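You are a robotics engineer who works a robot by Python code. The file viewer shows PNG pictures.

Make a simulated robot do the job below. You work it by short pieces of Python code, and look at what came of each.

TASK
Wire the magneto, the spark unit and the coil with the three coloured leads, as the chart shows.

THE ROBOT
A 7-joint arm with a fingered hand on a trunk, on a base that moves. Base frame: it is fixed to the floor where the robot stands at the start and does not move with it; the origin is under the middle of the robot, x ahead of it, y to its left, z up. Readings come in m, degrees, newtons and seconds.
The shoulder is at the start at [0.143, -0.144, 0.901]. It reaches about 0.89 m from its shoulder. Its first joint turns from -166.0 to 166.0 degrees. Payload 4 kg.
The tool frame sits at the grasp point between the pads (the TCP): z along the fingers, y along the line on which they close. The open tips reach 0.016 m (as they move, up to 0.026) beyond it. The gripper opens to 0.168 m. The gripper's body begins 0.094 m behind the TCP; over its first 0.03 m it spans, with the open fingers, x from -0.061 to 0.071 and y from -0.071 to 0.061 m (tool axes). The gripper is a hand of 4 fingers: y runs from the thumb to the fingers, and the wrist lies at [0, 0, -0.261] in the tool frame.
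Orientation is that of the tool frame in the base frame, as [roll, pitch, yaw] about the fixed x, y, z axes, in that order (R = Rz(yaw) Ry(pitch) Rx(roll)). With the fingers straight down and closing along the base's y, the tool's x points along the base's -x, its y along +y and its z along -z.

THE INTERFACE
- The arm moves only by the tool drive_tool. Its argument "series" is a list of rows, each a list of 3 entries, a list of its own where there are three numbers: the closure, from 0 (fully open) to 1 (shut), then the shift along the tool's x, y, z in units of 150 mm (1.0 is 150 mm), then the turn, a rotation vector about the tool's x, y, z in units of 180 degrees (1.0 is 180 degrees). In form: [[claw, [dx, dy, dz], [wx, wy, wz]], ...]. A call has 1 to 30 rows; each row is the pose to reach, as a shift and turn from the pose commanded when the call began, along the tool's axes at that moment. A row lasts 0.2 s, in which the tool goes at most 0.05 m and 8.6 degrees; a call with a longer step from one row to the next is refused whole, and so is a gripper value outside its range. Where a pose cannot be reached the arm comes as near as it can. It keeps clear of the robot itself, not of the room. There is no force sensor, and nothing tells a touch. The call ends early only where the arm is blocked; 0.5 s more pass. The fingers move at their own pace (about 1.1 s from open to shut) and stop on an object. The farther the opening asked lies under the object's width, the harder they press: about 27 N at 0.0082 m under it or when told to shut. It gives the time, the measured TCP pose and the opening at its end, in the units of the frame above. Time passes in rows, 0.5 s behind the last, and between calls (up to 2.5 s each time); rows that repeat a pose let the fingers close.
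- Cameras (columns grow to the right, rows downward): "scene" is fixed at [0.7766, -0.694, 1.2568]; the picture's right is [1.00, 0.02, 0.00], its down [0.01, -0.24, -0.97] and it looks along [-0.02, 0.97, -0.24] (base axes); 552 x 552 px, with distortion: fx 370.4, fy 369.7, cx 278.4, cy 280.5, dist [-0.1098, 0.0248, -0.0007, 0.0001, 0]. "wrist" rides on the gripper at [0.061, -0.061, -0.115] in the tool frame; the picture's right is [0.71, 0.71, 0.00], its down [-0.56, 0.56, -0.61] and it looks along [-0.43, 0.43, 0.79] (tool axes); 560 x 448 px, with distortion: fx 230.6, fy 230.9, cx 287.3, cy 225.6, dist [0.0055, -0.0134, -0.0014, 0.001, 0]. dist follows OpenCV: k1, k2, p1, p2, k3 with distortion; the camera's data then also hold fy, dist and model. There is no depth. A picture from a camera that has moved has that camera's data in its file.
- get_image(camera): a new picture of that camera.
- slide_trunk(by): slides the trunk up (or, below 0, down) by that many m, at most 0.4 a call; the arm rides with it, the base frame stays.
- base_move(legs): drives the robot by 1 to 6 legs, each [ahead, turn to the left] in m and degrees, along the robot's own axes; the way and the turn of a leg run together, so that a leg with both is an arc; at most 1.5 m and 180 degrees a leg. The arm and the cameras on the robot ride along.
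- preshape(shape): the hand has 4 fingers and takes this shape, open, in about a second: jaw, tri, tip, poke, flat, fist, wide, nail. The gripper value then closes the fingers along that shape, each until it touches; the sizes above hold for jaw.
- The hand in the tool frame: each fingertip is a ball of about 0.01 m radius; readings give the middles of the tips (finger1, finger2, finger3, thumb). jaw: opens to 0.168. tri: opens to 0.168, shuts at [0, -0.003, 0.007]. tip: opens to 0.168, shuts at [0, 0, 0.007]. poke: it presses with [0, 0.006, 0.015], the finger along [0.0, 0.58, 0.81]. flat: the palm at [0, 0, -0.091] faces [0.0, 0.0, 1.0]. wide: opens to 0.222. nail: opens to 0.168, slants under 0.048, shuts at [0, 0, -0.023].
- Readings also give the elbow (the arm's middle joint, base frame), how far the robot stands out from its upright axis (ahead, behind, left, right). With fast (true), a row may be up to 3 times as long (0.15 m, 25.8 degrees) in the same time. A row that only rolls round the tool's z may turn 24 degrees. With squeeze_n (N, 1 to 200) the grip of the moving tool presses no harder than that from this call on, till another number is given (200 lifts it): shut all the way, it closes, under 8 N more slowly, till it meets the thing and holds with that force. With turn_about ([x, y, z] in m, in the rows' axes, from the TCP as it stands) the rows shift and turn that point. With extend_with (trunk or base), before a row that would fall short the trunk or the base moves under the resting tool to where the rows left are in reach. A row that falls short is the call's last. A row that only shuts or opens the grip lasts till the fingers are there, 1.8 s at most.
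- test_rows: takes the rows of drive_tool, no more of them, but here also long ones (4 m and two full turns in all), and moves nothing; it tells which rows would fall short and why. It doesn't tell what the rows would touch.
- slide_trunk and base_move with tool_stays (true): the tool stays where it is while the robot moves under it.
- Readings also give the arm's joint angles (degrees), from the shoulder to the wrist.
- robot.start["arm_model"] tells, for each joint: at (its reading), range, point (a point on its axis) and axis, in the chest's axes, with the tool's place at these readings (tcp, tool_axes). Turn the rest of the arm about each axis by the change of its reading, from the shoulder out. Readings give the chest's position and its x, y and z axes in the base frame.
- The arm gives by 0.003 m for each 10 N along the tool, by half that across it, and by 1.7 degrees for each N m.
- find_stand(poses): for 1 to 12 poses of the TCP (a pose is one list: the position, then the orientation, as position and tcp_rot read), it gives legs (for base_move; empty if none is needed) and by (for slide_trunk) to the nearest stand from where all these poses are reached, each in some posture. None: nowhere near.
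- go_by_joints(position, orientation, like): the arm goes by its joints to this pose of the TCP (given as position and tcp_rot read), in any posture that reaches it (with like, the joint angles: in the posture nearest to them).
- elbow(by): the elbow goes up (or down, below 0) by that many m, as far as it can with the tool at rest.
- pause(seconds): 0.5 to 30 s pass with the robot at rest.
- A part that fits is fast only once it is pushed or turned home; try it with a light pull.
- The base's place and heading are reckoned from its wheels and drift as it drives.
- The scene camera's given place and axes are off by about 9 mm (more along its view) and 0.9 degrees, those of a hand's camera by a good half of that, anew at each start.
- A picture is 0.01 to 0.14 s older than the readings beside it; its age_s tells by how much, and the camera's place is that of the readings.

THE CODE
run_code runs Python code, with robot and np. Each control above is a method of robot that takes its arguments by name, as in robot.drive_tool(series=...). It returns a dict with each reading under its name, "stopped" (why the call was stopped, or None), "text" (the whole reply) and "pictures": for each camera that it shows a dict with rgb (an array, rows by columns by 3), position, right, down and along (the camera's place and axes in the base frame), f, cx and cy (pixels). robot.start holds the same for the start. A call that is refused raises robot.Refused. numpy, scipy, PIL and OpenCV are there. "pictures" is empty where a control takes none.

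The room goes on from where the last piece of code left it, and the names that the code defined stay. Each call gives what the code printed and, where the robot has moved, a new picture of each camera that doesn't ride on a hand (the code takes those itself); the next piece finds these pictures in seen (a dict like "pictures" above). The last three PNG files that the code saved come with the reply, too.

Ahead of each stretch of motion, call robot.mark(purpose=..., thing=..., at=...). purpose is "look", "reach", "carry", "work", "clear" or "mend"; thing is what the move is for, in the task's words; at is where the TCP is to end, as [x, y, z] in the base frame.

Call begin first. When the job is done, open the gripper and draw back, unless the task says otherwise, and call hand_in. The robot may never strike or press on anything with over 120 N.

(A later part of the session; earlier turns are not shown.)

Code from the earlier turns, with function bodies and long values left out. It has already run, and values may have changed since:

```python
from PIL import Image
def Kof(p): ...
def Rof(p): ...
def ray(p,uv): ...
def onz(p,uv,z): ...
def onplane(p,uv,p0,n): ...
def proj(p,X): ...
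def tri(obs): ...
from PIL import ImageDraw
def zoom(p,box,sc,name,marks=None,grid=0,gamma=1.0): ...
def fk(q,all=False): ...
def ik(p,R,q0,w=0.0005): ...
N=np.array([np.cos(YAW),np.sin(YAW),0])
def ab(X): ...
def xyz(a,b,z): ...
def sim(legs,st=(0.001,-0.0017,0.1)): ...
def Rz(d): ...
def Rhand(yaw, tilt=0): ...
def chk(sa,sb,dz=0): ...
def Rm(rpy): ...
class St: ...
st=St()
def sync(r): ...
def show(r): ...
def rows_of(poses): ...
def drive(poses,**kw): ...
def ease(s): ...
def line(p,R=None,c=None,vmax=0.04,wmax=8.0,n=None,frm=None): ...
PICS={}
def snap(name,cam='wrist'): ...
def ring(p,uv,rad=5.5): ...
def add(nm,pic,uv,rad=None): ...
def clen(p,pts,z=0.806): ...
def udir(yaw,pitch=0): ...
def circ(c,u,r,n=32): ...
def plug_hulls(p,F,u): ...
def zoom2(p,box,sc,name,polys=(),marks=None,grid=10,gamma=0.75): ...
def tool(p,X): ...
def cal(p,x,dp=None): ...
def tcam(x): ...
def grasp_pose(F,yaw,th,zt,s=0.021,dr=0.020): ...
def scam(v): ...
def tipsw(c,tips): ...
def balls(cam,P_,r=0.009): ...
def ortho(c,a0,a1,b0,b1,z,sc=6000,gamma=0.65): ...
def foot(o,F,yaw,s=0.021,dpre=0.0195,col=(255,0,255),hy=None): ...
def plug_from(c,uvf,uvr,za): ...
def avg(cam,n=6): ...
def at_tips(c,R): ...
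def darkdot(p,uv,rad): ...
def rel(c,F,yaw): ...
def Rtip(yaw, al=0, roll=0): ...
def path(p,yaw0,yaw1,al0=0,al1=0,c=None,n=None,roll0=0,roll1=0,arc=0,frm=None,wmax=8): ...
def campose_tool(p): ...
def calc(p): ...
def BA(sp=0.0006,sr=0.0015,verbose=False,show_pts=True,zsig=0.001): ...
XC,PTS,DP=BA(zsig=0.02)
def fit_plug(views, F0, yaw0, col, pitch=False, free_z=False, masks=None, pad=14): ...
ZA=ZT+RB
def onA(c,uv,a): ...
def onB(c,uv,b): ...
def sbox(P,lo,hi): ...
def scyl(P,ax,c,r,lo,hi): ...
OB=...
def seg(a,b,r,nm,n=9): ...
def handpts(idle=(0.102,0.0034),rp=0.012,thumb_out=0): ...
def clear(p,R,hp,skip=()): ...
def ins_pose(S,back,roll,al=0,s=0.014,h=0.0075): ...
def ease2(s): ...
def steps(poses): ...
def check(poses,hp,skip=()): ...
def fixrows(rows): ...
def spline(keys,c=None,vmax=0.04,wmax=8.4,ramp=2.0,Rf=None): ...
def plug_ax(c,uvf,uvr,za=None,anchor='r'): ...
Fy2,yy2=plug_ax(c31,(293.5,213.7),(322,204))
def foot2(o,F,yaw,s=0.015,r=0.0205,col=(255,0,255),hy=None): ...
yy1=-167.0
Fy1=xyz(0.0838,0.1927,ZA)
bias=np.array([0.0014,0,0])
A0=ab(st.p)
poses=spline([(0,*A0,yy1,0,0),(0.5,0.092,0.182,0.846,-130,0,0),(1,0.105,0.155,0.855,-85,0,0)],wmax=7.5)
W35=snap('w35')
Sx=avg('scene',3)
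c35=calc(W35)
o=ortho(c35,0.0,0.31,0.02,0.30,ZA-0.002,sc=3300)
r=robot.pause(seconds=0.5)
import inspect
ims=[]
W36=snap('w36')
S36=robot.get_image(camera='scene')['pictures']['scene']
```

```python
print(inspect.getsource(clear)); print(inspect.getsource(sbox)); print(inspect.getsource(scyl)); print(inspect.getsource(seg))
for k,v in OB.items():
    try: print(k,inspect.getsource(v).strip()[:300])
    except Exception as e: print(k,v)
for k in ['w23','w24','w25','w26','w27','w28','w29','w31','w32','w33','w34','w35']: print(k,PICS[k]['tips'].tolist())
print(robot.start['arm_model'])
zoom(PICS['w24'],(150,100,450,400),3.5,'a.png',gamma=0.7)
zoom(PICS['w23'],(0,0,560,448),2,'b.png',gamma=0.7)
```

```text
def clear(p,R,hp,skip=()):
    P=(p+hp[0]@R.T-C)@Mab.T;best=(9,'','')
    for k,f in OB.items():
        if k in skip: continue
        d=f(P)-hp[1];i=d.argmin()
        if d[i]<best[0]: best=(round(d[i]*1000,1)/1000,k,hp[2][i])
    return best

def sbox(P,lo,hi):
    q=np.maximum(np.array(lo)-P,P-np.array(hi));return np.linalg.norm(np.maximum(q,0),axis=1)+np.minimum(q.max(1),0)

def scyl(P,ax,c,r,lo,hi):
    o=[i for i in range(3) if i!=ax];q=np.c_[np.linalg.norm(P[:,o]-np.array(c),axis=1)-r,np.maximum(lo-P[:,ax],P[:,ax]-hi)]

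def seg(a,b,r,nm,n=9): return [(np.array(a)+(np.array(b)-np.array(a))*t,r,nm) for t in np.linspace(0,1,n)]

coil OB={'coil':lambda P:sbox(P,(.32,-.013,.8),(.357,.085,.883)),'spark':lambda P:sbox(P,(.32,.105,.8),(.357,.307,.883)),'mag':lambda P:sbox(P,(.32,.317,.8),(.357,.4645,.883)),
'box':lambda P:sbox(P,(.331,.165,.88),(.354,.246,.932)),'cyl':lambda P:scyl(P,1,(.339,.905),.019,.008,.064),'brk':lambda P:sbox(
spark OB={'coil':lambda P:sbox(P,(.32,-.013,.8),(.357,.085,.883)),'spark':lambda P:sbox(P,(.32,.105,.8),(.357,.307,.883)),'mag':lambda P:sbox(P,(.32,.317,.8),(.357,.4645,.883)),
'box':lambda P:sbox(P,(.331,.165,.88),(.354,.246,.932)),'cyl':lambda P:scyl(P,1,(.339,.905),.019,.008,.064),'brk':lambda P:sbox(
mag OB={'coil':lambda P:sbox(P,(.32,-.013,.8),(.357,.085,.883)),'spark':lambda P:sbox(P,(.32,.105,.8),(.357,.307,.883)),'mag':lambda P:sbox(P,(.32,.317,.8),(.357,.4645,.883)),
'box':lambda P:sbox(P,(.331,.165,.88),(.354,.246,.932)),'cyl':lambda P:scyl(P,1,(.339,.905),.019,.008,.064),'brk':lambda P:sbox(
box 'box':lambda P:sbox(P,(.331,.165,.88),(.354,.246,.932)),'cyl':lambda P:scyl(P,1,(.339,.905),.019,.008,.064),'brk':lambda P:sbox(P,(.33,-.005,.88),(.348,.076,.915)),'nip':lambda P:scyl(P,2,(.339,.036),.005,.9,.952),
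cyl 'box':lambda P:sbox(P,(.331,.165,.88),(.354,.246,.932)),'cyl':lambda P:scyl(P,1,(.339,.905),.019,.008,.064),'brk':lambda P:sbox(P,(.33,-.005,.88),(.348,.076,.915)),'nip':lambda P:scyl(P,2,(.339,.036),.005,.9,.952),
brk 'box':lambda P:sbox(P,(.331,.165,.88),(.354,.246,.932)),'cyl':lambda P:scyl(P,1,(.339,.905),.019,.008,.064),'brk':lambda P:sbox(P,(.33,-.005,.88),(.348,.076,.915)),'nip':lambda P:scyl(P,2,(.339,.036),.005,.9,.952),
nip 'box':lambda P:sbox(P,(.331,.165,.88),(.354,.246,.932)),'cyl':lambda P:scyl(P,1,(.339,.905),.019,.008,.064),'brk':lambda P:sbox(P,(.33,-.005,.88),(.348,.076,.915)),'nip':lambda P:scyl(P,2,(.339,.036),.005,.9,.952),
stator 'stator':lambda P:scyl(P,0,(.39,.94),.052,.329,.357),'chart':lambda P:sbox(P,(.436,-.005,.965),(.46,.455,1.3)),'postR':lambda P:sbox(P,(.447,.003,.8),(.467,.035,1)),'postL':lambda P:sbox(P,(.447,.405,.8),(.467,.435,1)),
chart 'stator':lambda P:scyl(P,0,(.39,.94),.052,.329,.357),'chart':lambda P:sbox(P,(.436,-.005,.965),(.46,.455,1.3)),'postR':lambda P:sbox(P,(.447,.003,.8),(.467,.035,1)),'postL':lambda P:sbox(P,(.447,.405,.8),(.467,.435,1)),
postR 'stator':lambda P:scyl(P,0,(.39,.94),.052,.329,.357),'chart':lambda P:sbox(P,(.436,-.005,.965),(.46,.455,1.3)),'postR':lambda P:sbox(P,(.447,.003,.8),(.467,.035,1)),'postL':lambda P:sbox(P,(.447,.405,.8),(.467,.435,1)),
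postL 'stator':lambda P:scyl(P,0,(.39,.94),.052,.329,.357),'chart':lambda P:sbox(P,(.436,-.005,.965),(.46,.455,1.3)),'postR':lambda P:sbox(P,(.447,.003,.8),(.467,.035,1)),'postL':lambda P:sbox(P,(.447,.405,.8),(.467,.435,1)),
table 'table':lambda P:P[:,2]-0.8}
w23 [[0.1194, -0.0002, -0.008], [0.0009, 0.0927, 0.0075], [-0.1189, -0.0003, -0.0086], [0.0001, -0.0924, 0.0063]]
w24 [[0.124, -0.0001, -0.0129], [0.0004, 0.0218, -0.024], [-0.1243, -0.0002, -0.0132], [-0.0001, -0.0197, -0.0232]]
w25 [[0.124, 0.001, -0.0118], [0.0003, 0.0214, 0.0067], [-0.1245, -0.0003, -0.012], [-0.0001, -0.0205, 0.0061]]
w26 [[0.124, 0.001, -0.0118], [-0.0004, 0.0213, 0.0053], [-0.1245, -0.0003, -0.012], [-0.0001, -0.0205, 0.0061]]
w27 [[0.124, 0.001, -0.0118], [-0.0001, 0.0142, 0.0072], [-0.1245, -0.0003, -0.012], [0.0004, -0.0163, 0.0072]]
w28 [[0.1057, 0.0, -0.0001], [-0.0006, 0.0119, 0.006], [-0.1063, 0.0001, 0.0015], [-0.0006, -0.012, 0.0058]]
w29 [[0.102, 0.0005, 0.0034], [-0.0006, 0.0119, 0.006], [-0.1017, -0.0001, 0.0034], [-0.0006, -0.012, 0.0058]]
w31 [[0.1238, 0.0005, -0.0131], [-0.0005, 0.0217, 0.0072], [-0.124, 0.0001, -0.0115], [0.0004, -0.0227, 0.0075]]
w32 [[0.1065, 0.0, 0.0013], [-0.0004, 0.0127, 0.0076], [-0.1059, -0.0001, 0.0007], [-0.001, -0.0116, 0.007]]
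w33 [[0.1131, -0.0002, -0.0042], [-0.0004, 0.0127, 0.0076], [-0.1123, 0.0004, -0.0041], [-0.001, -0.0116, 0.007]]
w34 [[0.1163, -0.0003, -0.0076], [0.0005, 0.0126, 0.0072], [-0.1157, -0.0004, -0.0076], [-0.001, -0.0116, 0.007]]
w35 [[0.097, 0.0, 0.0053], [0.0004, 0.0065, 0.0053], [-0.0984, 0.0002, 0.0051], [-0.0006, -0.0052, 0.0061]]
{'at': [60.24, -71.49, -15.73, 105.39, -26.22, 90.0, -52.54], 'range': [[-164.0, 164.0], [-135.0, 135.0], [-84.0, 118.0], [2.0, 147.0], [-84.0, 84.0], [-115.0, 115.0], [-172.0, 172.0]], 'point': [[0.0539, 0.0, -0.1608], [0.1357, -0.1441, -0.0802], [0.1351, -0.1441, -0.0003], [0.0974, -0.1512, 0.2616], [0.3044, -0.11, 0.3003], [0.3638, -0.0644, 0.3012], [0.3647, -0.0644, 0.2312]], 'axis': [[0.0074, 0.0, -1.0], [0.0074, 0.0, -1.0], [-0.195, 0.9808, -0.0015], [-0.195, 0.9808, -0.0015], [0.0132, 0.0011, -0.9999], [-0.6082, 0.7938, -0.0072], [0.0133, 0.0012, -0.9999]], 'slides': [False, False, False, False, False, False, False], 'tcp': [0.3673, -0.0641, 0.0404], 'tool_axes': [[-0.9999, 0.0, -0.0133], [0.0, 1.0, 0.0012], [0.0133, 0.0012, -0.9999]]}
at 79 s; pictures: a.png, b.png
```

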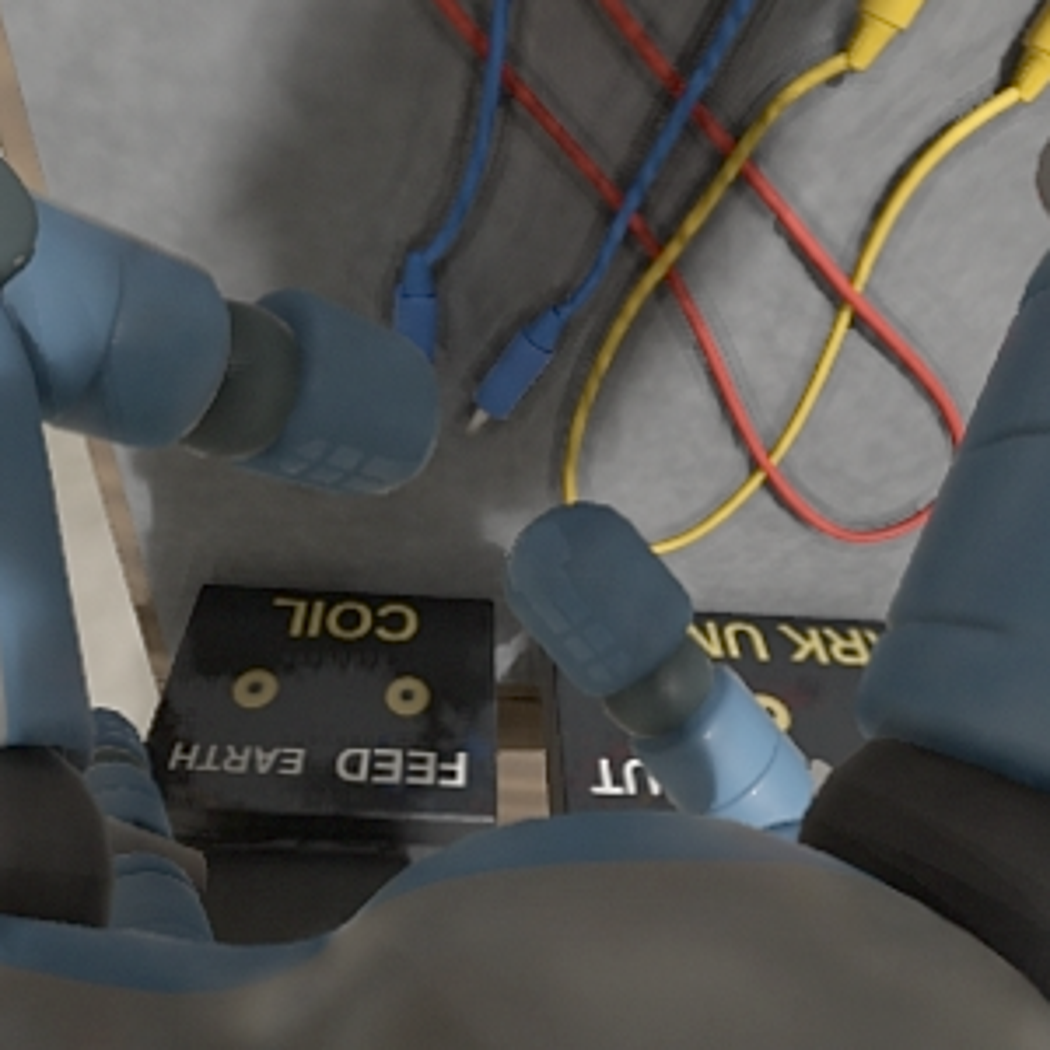

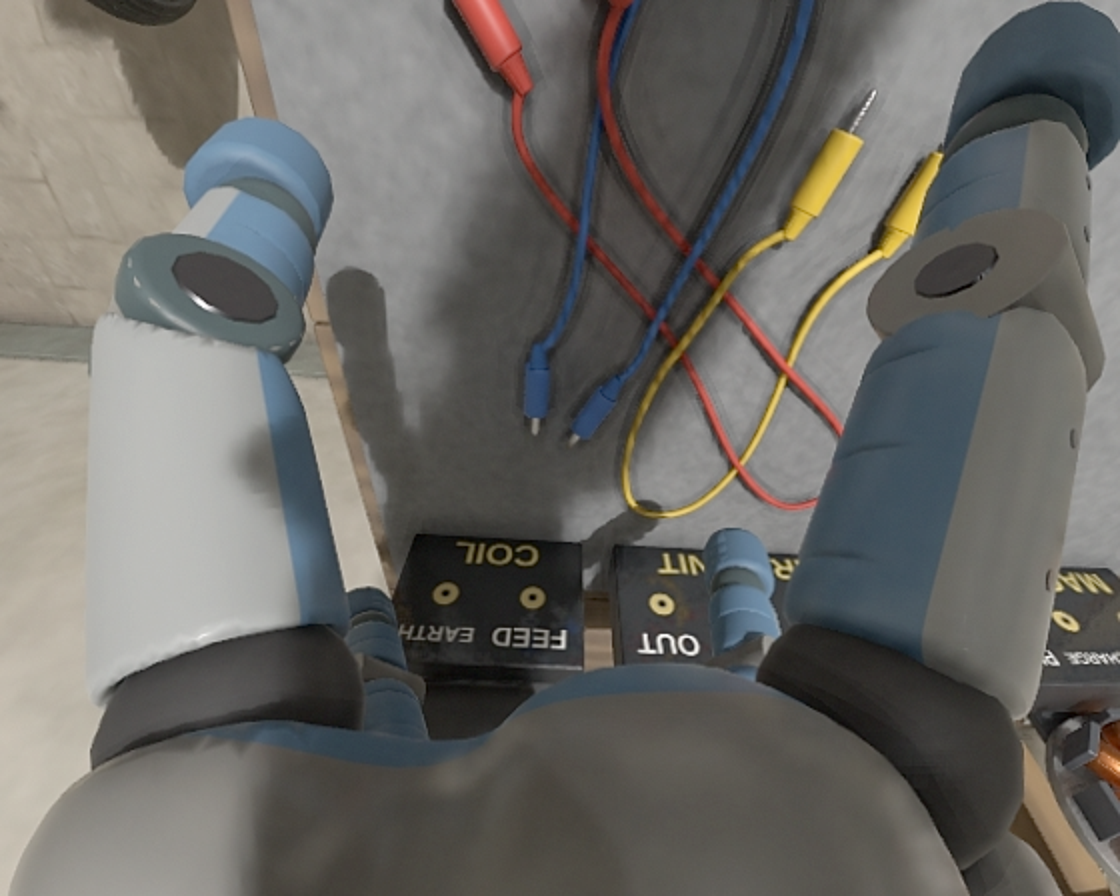

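```python
def handpts2(idle=(0.124,-0.012),tip=(0.012,0.006)):
    L=[];l1=0.058;l2=0.056;B=np.array([.045,-.095])
    def knuck(t):
        d=np.array(t)-B;D=min(np.linalg.norm(d),l1+l2-1e-6);th=np.arctan2(d[0],d[1]);al=np.arccos((l1*l1+D*D-l2*l2)/(2*l1*D));return B+l1*np.array([np.sin(th+al),np.cos(th+al)])
    kp=knuck(tip);ki=knuck(idle)
    for sg in (-1,1):
        L+=seg((0,sg*B[0],B[1]),(0,sg*kp[0],kp[1]),.012,'pinch1')+seg((0,sg*kp[0],kp[1]),(0,sg*tip[0],tip[1]),.0105,'pinch2')
        nm='idleF' if sg<0 else 'idleR'
        L+=seg((sg*B[0],0,B[1]),(sg*ki[0],0,ki[1]),.0115,nm)+seg((sg*ki[0],0,ki[1]),(sg*idle[0],0,idle[1]),.011,nm)
        L+=seg((sg*.045,0,-.107),(sg*.03,0,-.125),.014,'palm',3)+seg((0,sg*.045,-.107),(0,sg*.03,-.125),.014,'palm',3)
    for t in np.arange(8)*np.pi/4: L+=seg((.03*np.cos(t),.03*np.sin(t),-.106),(.02*np.cos(t),.02*np.sin(t),-.14),.016,'palm',3)
    L+=seg((0,0,-.14),(0,0,-.22),.033,'wrist')+[(np.array([0,0,-.261]),.055,'wrist'),(np.array([.066,-.066,-.12]),.018,'cam')]
    return np.array([l[0] for l in L]),np.array([l[1] for l in L]),[l[2] for l in L]
def ins2(S,back,roll,al,s,zp):
    R=Rtip(0,al,roll);return S-(back+s)*N-zp*R[:,2],R
SK=['m2','m3','s1','s3','s4','c1']
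for shape,tip,zp in (('nail',(0.012,-0.0235),-0.018),('tip wedge',(0.012,0.006),0.013),('tip deep',(0.015,0.006),0.007)):
    hp=handpts2(tip=tip);print(shape)
    for k in SK:
        o=[]
        for back,s_ in ((0,0.014),(0.006,0.02)):
          for al in (0,10):
            best=max(((clear(*ins2(PTS[k],back,ro,al,s_,zp),hp),ro) for ro in range(-60,61,3)),key=lambda x:(min(x[0][0],0.006),-abs(x[1])))
            o.append('%5.1f %s/%s r%d'%(best[0][0]*1000,best[0][1],best[0][2],best[1]))
        print('  ',k,' | '.join(o))
```

```text
nail
   m2  -7.5 mag/idleF r-54 |   0.2 stator/idleF r-42 |  -5.5 stator/palm r-39 |  -3.7 mag/idleF r-39
   m3   1.6 spark/pinch1 r27 |   4.1 mag/pinch2 r24 |  -0.3 stator/palm r21 |   5.0 mag/idleF r15
   s1   1.7 mag/pinch1 r-9 |   4.2 spark/pinch2 r0 |   3.0 spark/idleF r-3 |   6.5 table/idleR r0
   s3   1.9 box/palm r36 |   4.3 spark/pinch2 r30 |  -1.6 box/idleF r27 |   0.8 spark/idleF r30
   s4   2.1 spark/pinch1 r9 |   4.5 spark/pinch2 r0 |   2.6 spark/idleF r3 |   6.3 spark/idleF r0
   c1   2.1 cyl/pinch1 r-27 |   4.5 coil/pinch2 r-27 |  -0.7 coil/idleF r-24 |   1.6 coil/idleF r-27
tip wedge
   m2   1.4 mag/pinch1 r-48 |   4.2 mag/pinch2 r-42 |   6.7 mag/idleF r-48 |   6.4 stator/idleF r-45
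   m3   1.6 spark/pinch1 r21 |   4.3 mag/pinch2 r12 |  10.5 stator/palm r21 |   8.3 stator/idleF r15
   s1   3.2 spark/pinch2 r0 |   4.4 spark/pinch2 r0 |  15.2 spark/pinch2 r0 |  16.4 spark/pinch2 r0
   s3   1.9 spark/pinch1 r18 |   4.6 spark/pinch2 r21 |   7.6 box/idleF r24 |   6.9 box/idleF r24
   s4   3.6 spark/pinch2 r0 |   4.8 spark/pinch2 r0 |  15.6 spark/pinch2 r0 |  16.8 spark/pinch2 r0
   c1   2.2 cyl/pinch1 r-9 |   4.8 coil/pinch2 r0 |   6.9 cyl/idleF r-12 |   6.0 brk/idleF r-12
tip deep
   m2   1.4 mag/pinch1 r-48 |   3.1 mag/pinch2 r-42 |   3.2 mag/idleF r-48 |   5.5 stator/idleF r-45
   m3   1.6 spark/pinch1 r21 |   3.3 mag/pinch2 r12 |   7.4 stator/palm r21 |   7.8 stator/idleF r15
   s1   3.0 spark/pinch1 r0 |   3.4 spark/pinch2 r0 |  14.4 spark/pinch1 r0 |  15.4 spark/pinch2 r0
   s3   1.9 spark/pinch1 r21 |   3.6 spark/pinch2 r21 |   8.7 box/idleF r27 |   8.5 box/idleF r27
   s4   3.3 spark/pinch1 r0 |   3.7 spark/pinch2 r0 |  14.7 coil/pinch1 r0 |  15.7 spark/pinch2 r0
   c1   2.1 spark/pinch1 r-9 |   3.7 coil/pinch2 r0 |   6.5 brk/idleF r-21 |   8.5 brk/idleF r-24
at 79 s; pictures: none, as the robot has not moved
```

```python
W36=snap('w36');W36['rgb']=avg('wrist',6)['rgb'];c36=calc(W36)
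im,d,px,sc=ortho(c36,-0.03,0.33,-0.05,0.30,0.803,sc=3000);im.save('a.png')
im,d,px,sc=ortho(c36,0.05,0.15,0.14,0.23,ZA,sc=10000);im.save('b.png')
```

```text
at 79 s; pictures: a.png, b.png
```

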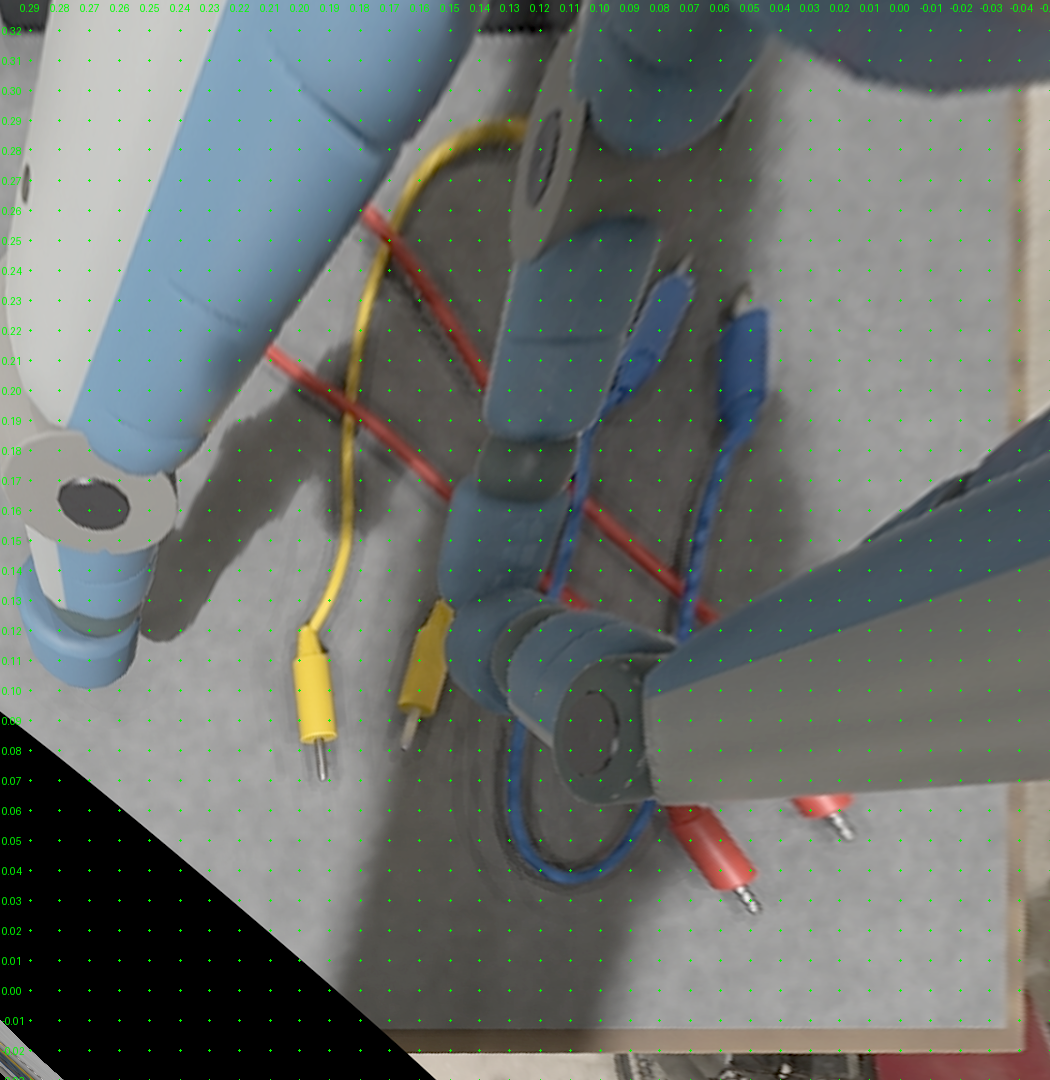

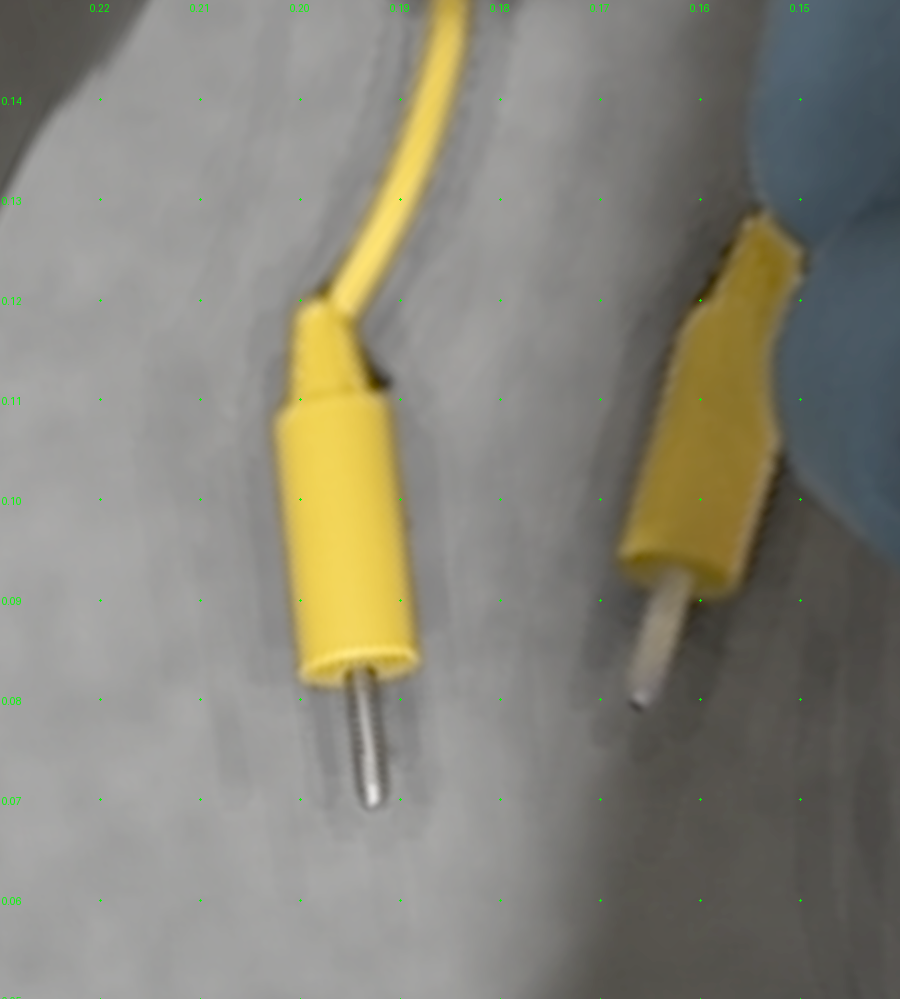

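```python
Fy1=xyz(0.0833,0.1941,ZA);yy1=-174
pg=Fy1-0.017*udir(yy1)+bias;A=ab(pg);print(A)
robot.mark(purpose='mend',thing='yellow lead, first plug',at=[float(pg[0]),float(pg[1]),0.8185])
A0=ab(st.p)
poses=spline([(0,A0[0],A0[1],A0[2],-85,0,0,1.0),(0.3,A0[0],A0[1]+.012,.856,-115,0,0,0.885),(0.8,A[0],A[1],.845,-170,0,0,0.885),(1,A[0],A[1],.836,yy1,0,0,0.885)],vmax=0.03)
poses=poses[:-1]+line(xyz(A[0],A[1],0.8185),Rtip(yy1),0.885,n=4,frm=poses[-2])
steps(poses);print(len(poses))
r=drive(poses,squeeze_n=200)
W37=snap('w37');zoom(W37,(215,160,375,320),5,'a.png',gamma=0.7)
```

```text
[0.1015 0.1953 0.806 ]
max step 0.0076 8.1
16
t 82.0 stopped None pos [0.9875 0.3733 0.8192] ab [0.1002 0.1954 0.8192] rot [-179.9, 0.1, 30.2] w 0.019
  q [80.3, -75.6, 14.8, 112.4, -0.1, 53.1, 79.4] tips [[0.1236, -0.0005, -0.0123], [0.0002, 0.0193, 0.0072], [-0.1244, 0.0001, -0.0119], [0.0, -0.0189, 0.007]]
  err mm [-1.2 -0.5  0.7] deg [ 0.04  0.14 -0.2 ]
at 82 s; pictures: scene, a.png
```

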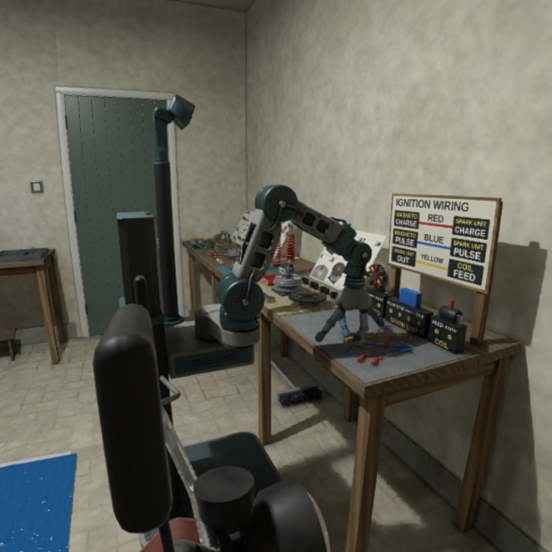

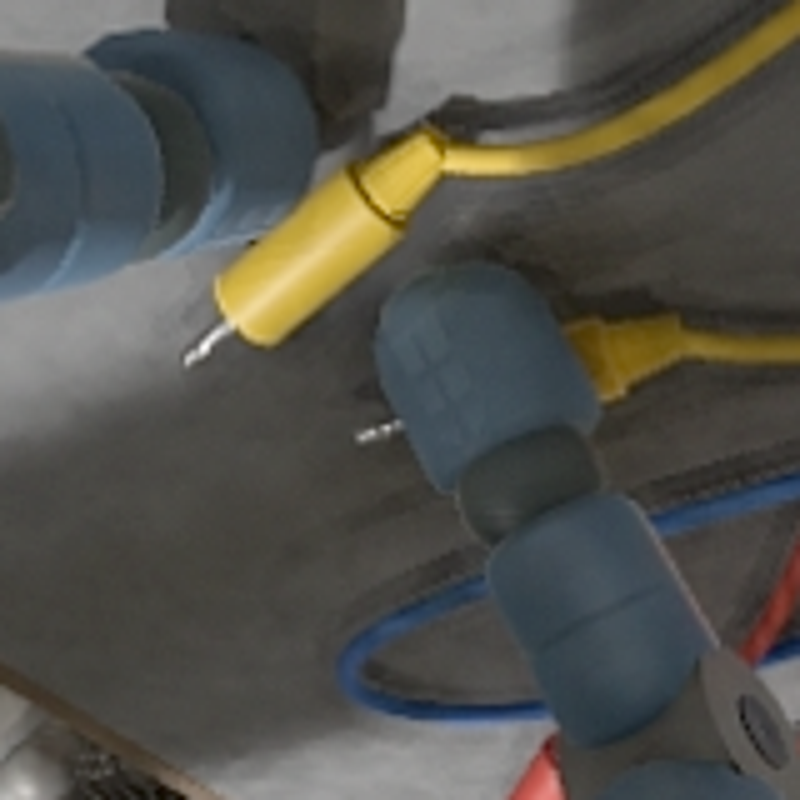

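```python
p=st.p.copy();p[2]=0.8178
r=drive([(p,st.R,1.0),(p,st.R,1.0)])
W38=snap('w38');zoom(W38,(215,160,375,320),5,'a.png',gamma=0.7)
```

```text
t 82.9 stopped None pos [0.9887 0.3711 0.8211] ab [0.1003 0.1929 0.8211] rot [179.7, 0.1, 30.2] w 0.0013
  q [80.3, -75.7, 14.5, 112.4, 0.5, 53.0, 79.3] tips [[0.1236, -0.0005, -0.0123], [0.0, 0.0151, 0.0082], [-0.1244, 0.0001, -0.0119], [0.0001, -0.0114, 0.0077]]
  err mm [-0.  -2.7  3.3] deg [-0.31 -0.07 -0.2 ]
at 83 s; pictures: scene, a.png
```

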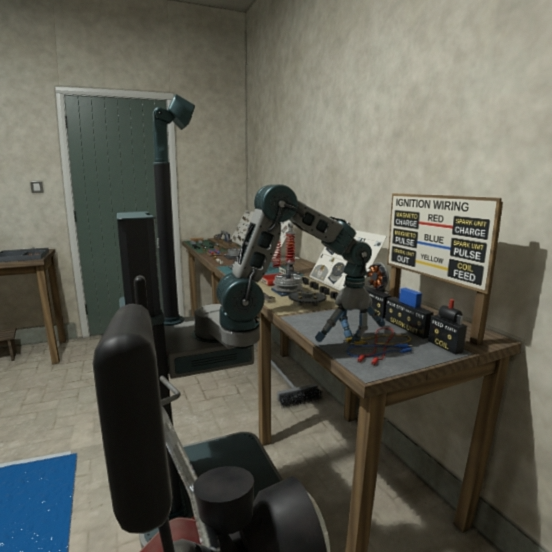

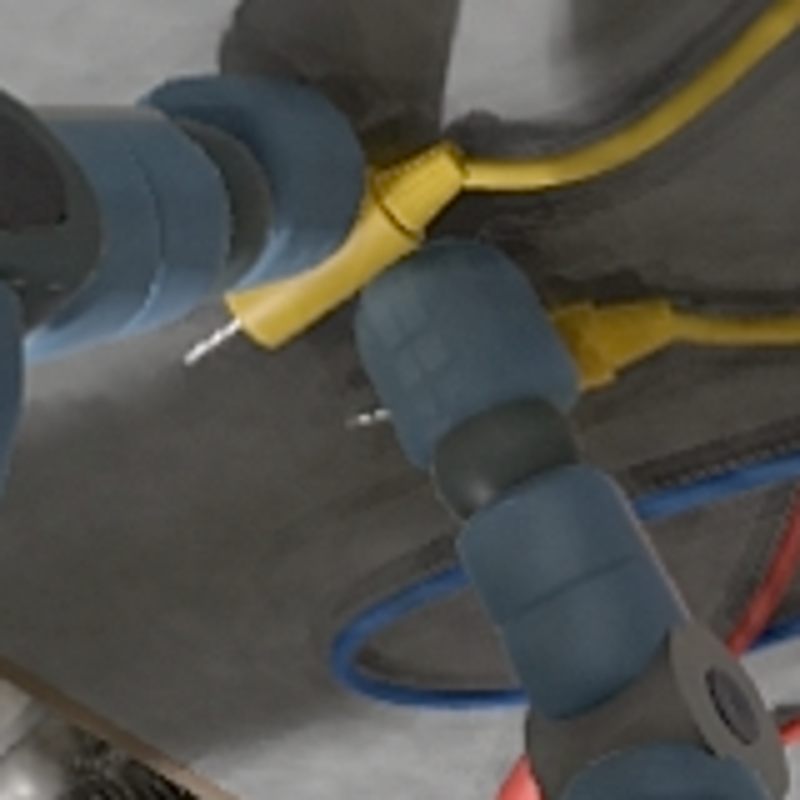

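```python
W38b=snap('w38b');print(W38b['tips'].tolist(),ab(W38b['tcp']))
p=st.p.copy();p[2]=0.8225
r=drive(line(p,n=2))
W39=snap('w39');zoom(W39,(215,160,375,320),5,'a.png',gamma=0.7)
```

```text
[[0.1236, -0.0005, -0.0123], [0.0, 0.0151, 0.0082], [-0.1244, 0.0001, -0.0119], [0.0001, -0.0114, 0.0077]] [0.1003 0.1929 0.8211]
t 83.8 stopped None pos [0.9873 0.3737 0.8242] ab [0.1001 0.1958 0.8242] rot [-179.9, 0.2, 30.3] w 0.0027
  q [80.2, -75.7, 14.1, 112.4, 0.0, 53.6, 79.5] tips [[0.1173, 0.0, -0.0069], [-0.0001, 0.0087, 0.0049], [-0.1187, 0.0003, -0.0094], [0.0004, -0.0082, 0.0059]]
  err mm [-1.4 -0.1  1.7] deg [-0.01  0.22 -0.1 ]
at 84 s; pictures: scene, a.png
```

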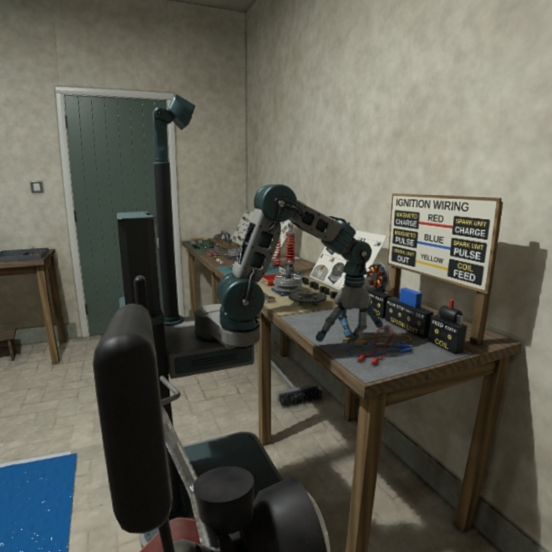

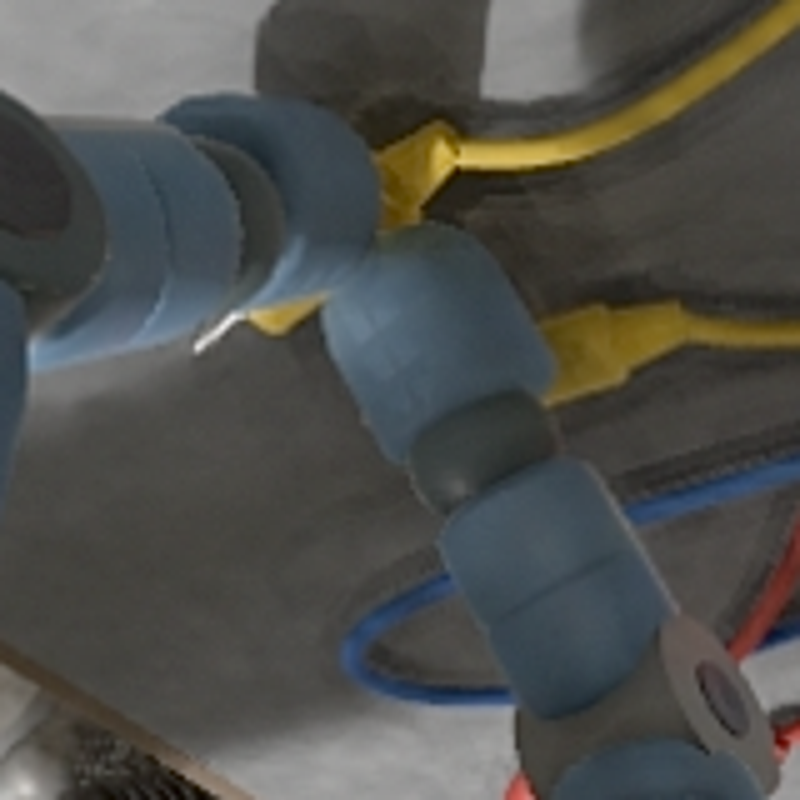

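```python
for k,p in PICS.items():
    if k[0]=='w' and p['tcp'][2]<0.835:
        tw=p['tcp']+p['tips']@p['Rt'].T
        print(k,np.round(ab(p['tcp']),4),'tilt',round(np.degrees(np.arccos(-p['Rt'][2,2])),1),'tip z',np.round(tw[:,2],4),'r',np.round(np.linalg.norm(p['tips'][:,:2],axis=1),4))
ims=[]
ks=[k for k,p in PICS.items() if k[0]=='w' and p['tcp'][2]<0.824][:12]
for k in ks:
    im=Image.fromarray((255*(PICS[k]['rgb']/255.)**.7).astype(np.uint8)).crop((205,140,385,320)).resize((450,450),Image.BICUBIC); ImageDraw.Draw(im).text((5,5),k,fill=(255,255,0)); ims.append(np.array(im))
while len(ims)<12: ims.append(ims[0]*0)
Image.fromarray(np.vstack([np.hstack(ims[i:i+4]) for i in (0,4,8)])).save('a.png')
```

```text
w5 [0.1902 0.0935 0.823 ] tilt 3.8 tip z [0.816  0.818  0.8162 0.8143] r [0.0288 0.0288 0.0283 0.0287]
w6 [0.1897 0.0913 0.8202] tilt 3.7 tip z [0.8141 0.8151 0.8148 0.8136] r [0.0249 0.0223 0.0199 0.0053]
w9 [0.1776 0.0574 0.8202] tilt 3.7 tip z [0.8133 0.814  0.8158 0.813 ] r [0.0278 0.0269 0.0284 0.0286]
w10 [0.1727 0.0571 0.8181] tilt 2.3 tip z [0.814  0.8156 0.816  0.8131] r [0.0129 0.0118 0.0106 0.0124]
w12 [0.1823 0.0554 0.8212] tilt 2.1 tip z [0.8145 0.8153 0.8163 0.814 ] r [0.0259 0.0254 0.0261 0.026 ]
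w13 [0.1824 0.0556 0.8214] tilt 2.2 tip z [0.8199 0.8177 0.8185 0.8191] r [0.0086 0.0143 0.0157 0.0122]
w14 [0.1832 0.0554 0.83  ] tilt 2.1 tip z [0.8225 0.8235 0.8228 0.8227] r [0.021  0.0212 0.0208 0.0218]
w15 [0.1816 0.0553 0.821 ] tilt 2.1 tip z [0.8167 0.8162 0.8162 0.8153] r [0.0156 0.0145 0.0154 0.0174]
w16 [0.1815 0.0552 0.8208] tilt 2.1 tip z [0.8133 0.8148 0.8145 0.8134] r [0.0271 0.0276 0.0278 0.0271]
w17 [0.1807 0.0564 0.8201] tilt 2.3 tip z [0.8141 0.8131 0.8128 0.8142] r [0.0271 0.0267 0.0267 0.0271]
w18 [0.1806 0.0566 0.8201] tilt 2.7 tip z [0.8142 0.8126 0.812  0.8134] r [0.0198 0.0189 0.0187 0.0193]
w19 [0.182  0.0563 0.8204] tilt 2.7 tip z [0.8164 0.8136 0.8139 0.8167] r [0.0132 0.0172 0.017  0.0124]
w20 [0.181  0.0563 0.8294] tilt 2.9 tip z [0.823  0.8216 0.8221 0.8238] r [0.0158 0.0186 0.0177 0.0176]
w21 [0.1894 0.0567 0.8203] tilt 1.5 tip z [0.8163 0.8152 0.8129 0.8152] r [0.0155 0.017  0.0185 0.0153]
w22 [0.1906 0.0555 0.8308] tilt 1.5 tip z [0.824  0.8236 0.8239 0.824 ] r [0.0178 0.0178 0.0183 0.0184]
w26 [0.1103 0.1991 0.8195] tilt 0.1 tip z [0.8311 0.8142 0.8317 0.8134] r [0.124  0.0213 0.1245 0.0205]
w27 [0.1088 0.1999 0.8208] tilt 0.1 tip z [0.8326 0.8136 0.8328 0.8136] r [0.124  0.0142 0.1245 0.0163]
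w27b [0.1088 0.1999 0.8208] tilt 0.1 tip z [0.8326 0.8136 0.8328 0.8136] r [0.124  0.0142 0.1245 0.0163]
w28 [0.1086 0.2004 0.8318] tilt 0.3 tip z [0.8313 0.8258 0.8309 0.826 ] r [0.1057 0.0119 0.1063 0.012 ]
w29 [0.1085 0.2005 0.8317] tilt 0.3 tip z [0.8278 0.8257 0.8288 0.8259] r [0.102  0.0119 0.1017 0.012 ]
w32 [0.0984 0.1969 0.82  ] tilt 0.1 tip z [0.8185 0.8124 0.8195 0.813 ] r [0.1065 0.0127 0.1059 0.0116]
w33 [0.0984 0.1969 0.82  ] tilt 0.1 tip z [0.824  0.8124 0.8243 0.813 ] r [0.1131 0.0127 0.1123 0.0116]
w34 [0.0971 0.1957 0.8342] tilt 0.1 tip z [0.8416 0.827  0.842  0.8272] r [0.1163 0.0126 0.1157 0.0116]
w37 [0.1002 0.1954 0.8192] tilt 0.1 tip z [0.8313 0.812  0.8313 0.8122] r [0.1236 0.0193 0.1244 0.0189]
w38 [0.1003 0.1929 0.8211] tilt 0.3 tip z [0.8332 0.813  0.8332 0.8133] r [0.1236 0.0151 0.1244 0.0114]
w38b [0.1003 0.1929 0.8211] tilt 0.3 tip z [0.8332 0.813  0.8332 0.8133] r [0.1236 0.0151 0.1244 0.0114]
w39 [0.1001 0.1958 0.8242] tilt 0.2 tip z [0.8307 0.8193 0.834  0.8183] r [0.1173 0.0087 0.1187 0.0082]
at 84 s; pictures: a.png
```

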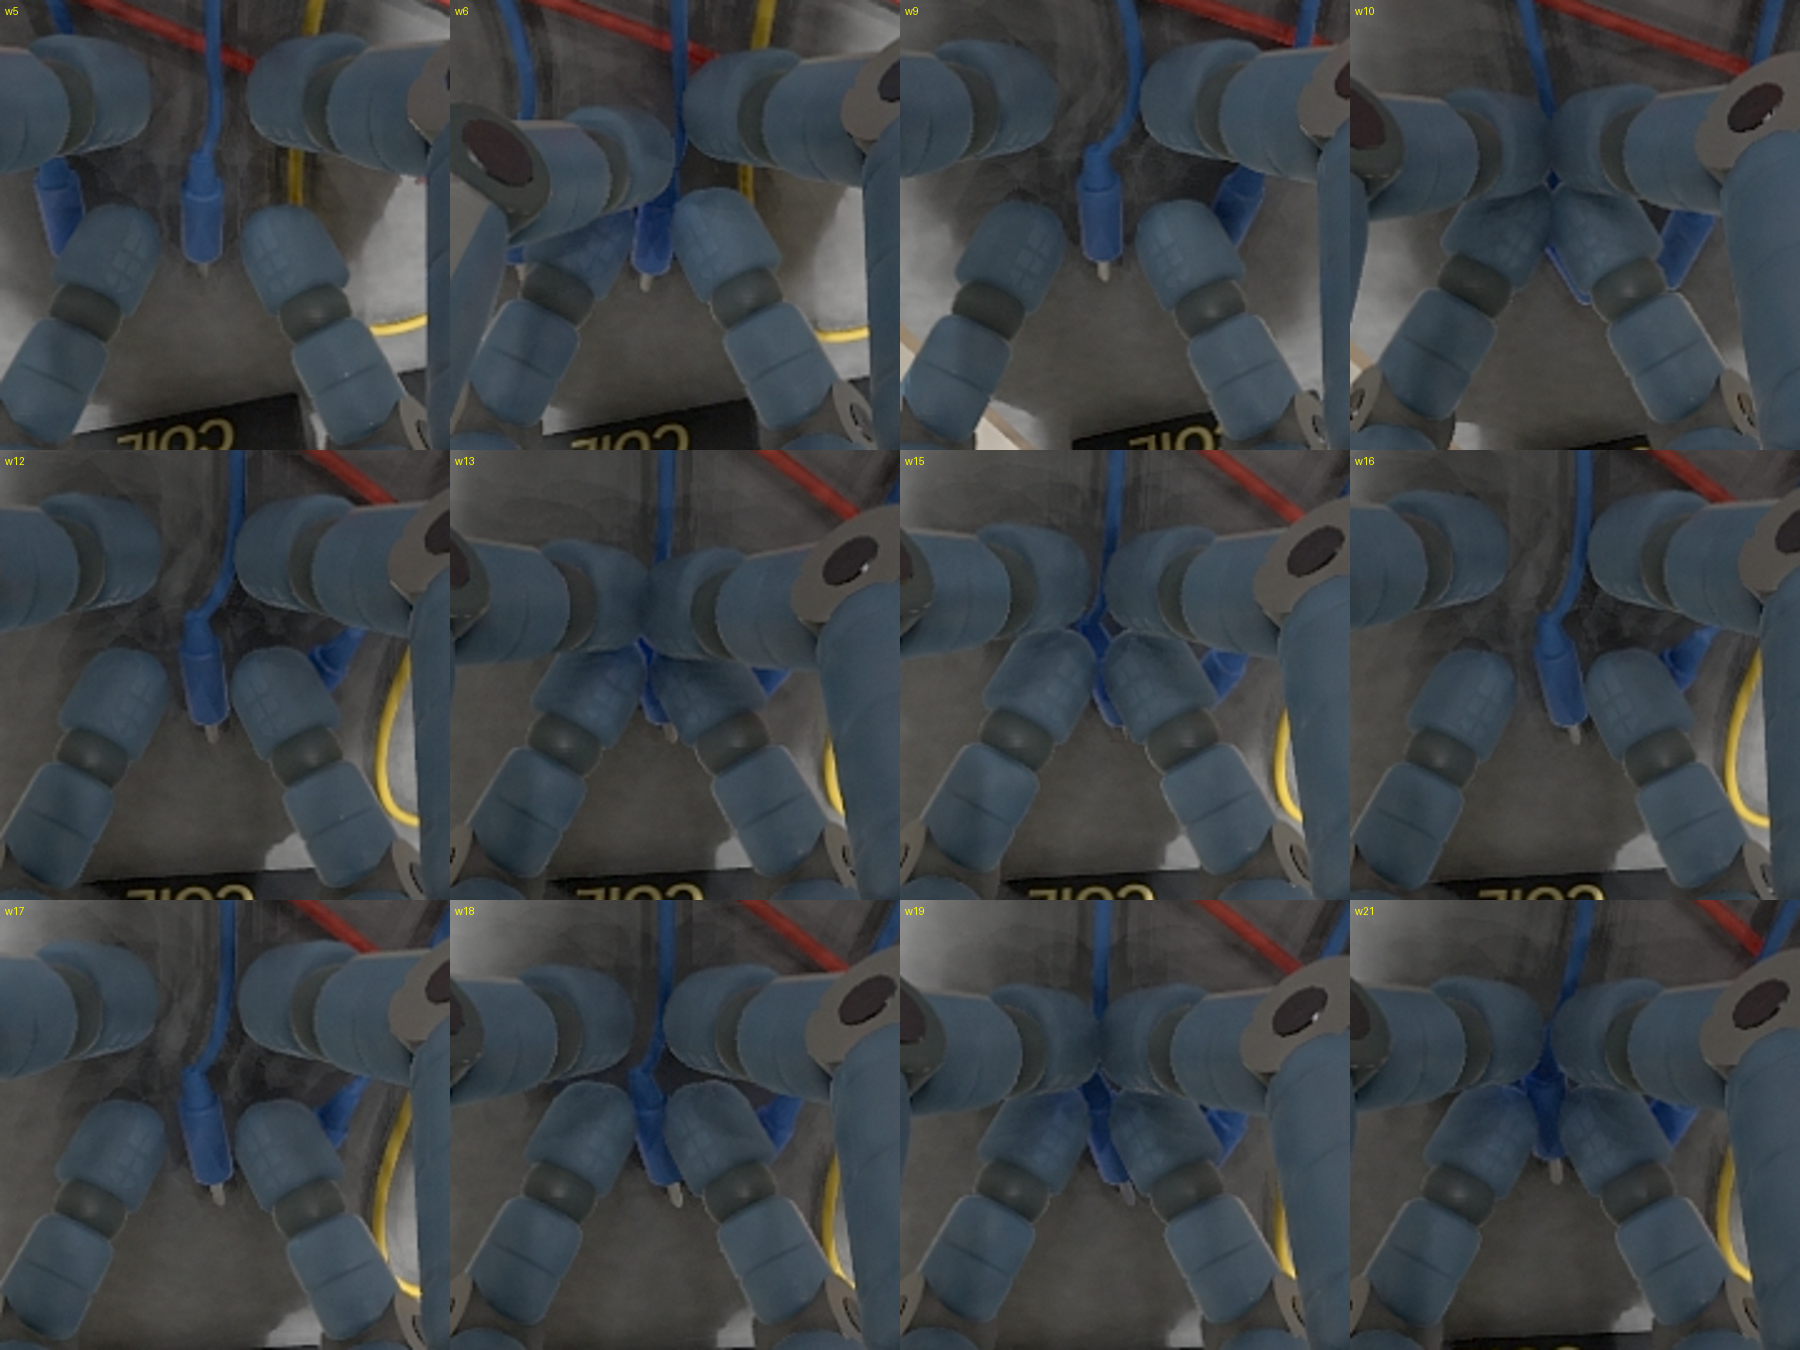

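```python
A=ab(st.p)
robot.mark(purpose='mend',thing='yellow lead, first plug',at=xyz(A[0],A[1]+0.03,0.815).tolist())
poses=[(st.p.copy(),st.R,0.915)]
poses+=line(xyz(A[0],A[1]+0.002,0.8208),n=2,frm=poses[-1])
poses+=line(xyz(A[0]+0.002,A[1]+0.032,0.8208),n=4,frm=poses[-1])
poses+=line(xyz(A[0]+0.002,A[1]+0.031,0.8150),n=2,frm=poses[-1])
r=drive(poses,squeeze_n=8)
W40=snap('w40');zoom(W40,(215,160,375,320),5,'a.png',gamma=0.7)
print((W40['tcp']+W40['tips']@W40['Rt'].T)[:,2])
```

```text
t 86.7 stopped None pos [0.9766 0.403  0.8191] ab [0.1025 0.2269 0.8191] rot [-179.8, 0.1, 30.3] w 0.0162
  q [77.7, -77.9, 13.4, 114.5, -0.1, 52.1, 84.4] tips [[0.1236, 0.0002, -0.0113], [-0.0006, 0.0153, 0.0057], [-0.1234, 0.0006, -0.0128], [0.0002, -0.0169, 0.0063]]
  err mm [-1.2  0.2  4.1] deg [ 0.12  0.19 -0.1 ]
[0.8302 0.8133 0.8321 0.8129]
at 87 s; pictures: scene, a.png
```

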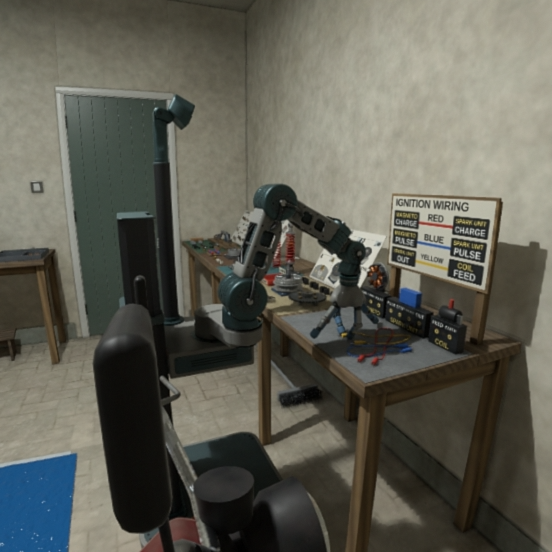

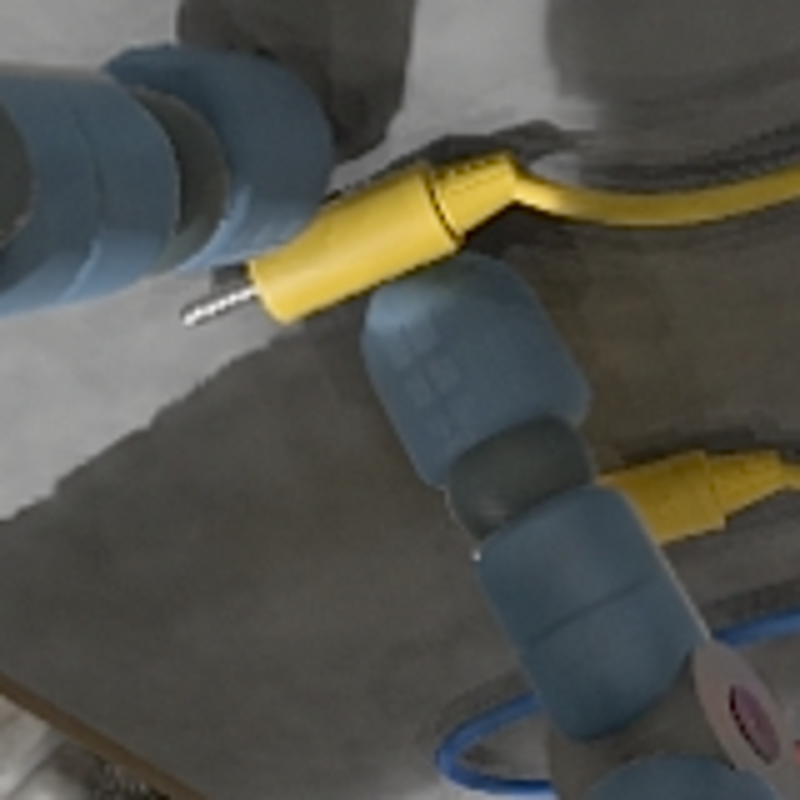

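```python
W40['rgb']=avg('wrist',6)['rgb'];c40=calc(W40)
o1=ortho(c36,-0.03,0.33,0.0,0.30,0.804,sc=2600)[0];o2=ortho(c40,-0.03,0.33,0.0,0.30,0.804,sc=2600)[0]
Image.fromarray(np.hstack([np.array(o1),np.array(o2)])).save('a.png')
S40=avg('scene',8);zoom(S40,(290,280,480,400),8,'b.png',gamma=0.75)
zoom(W40,(0,0,560,448),2,'c.png',gamma=0.7)
```

```text
at 87 s; pictures: a.png, b.png, c.png
```

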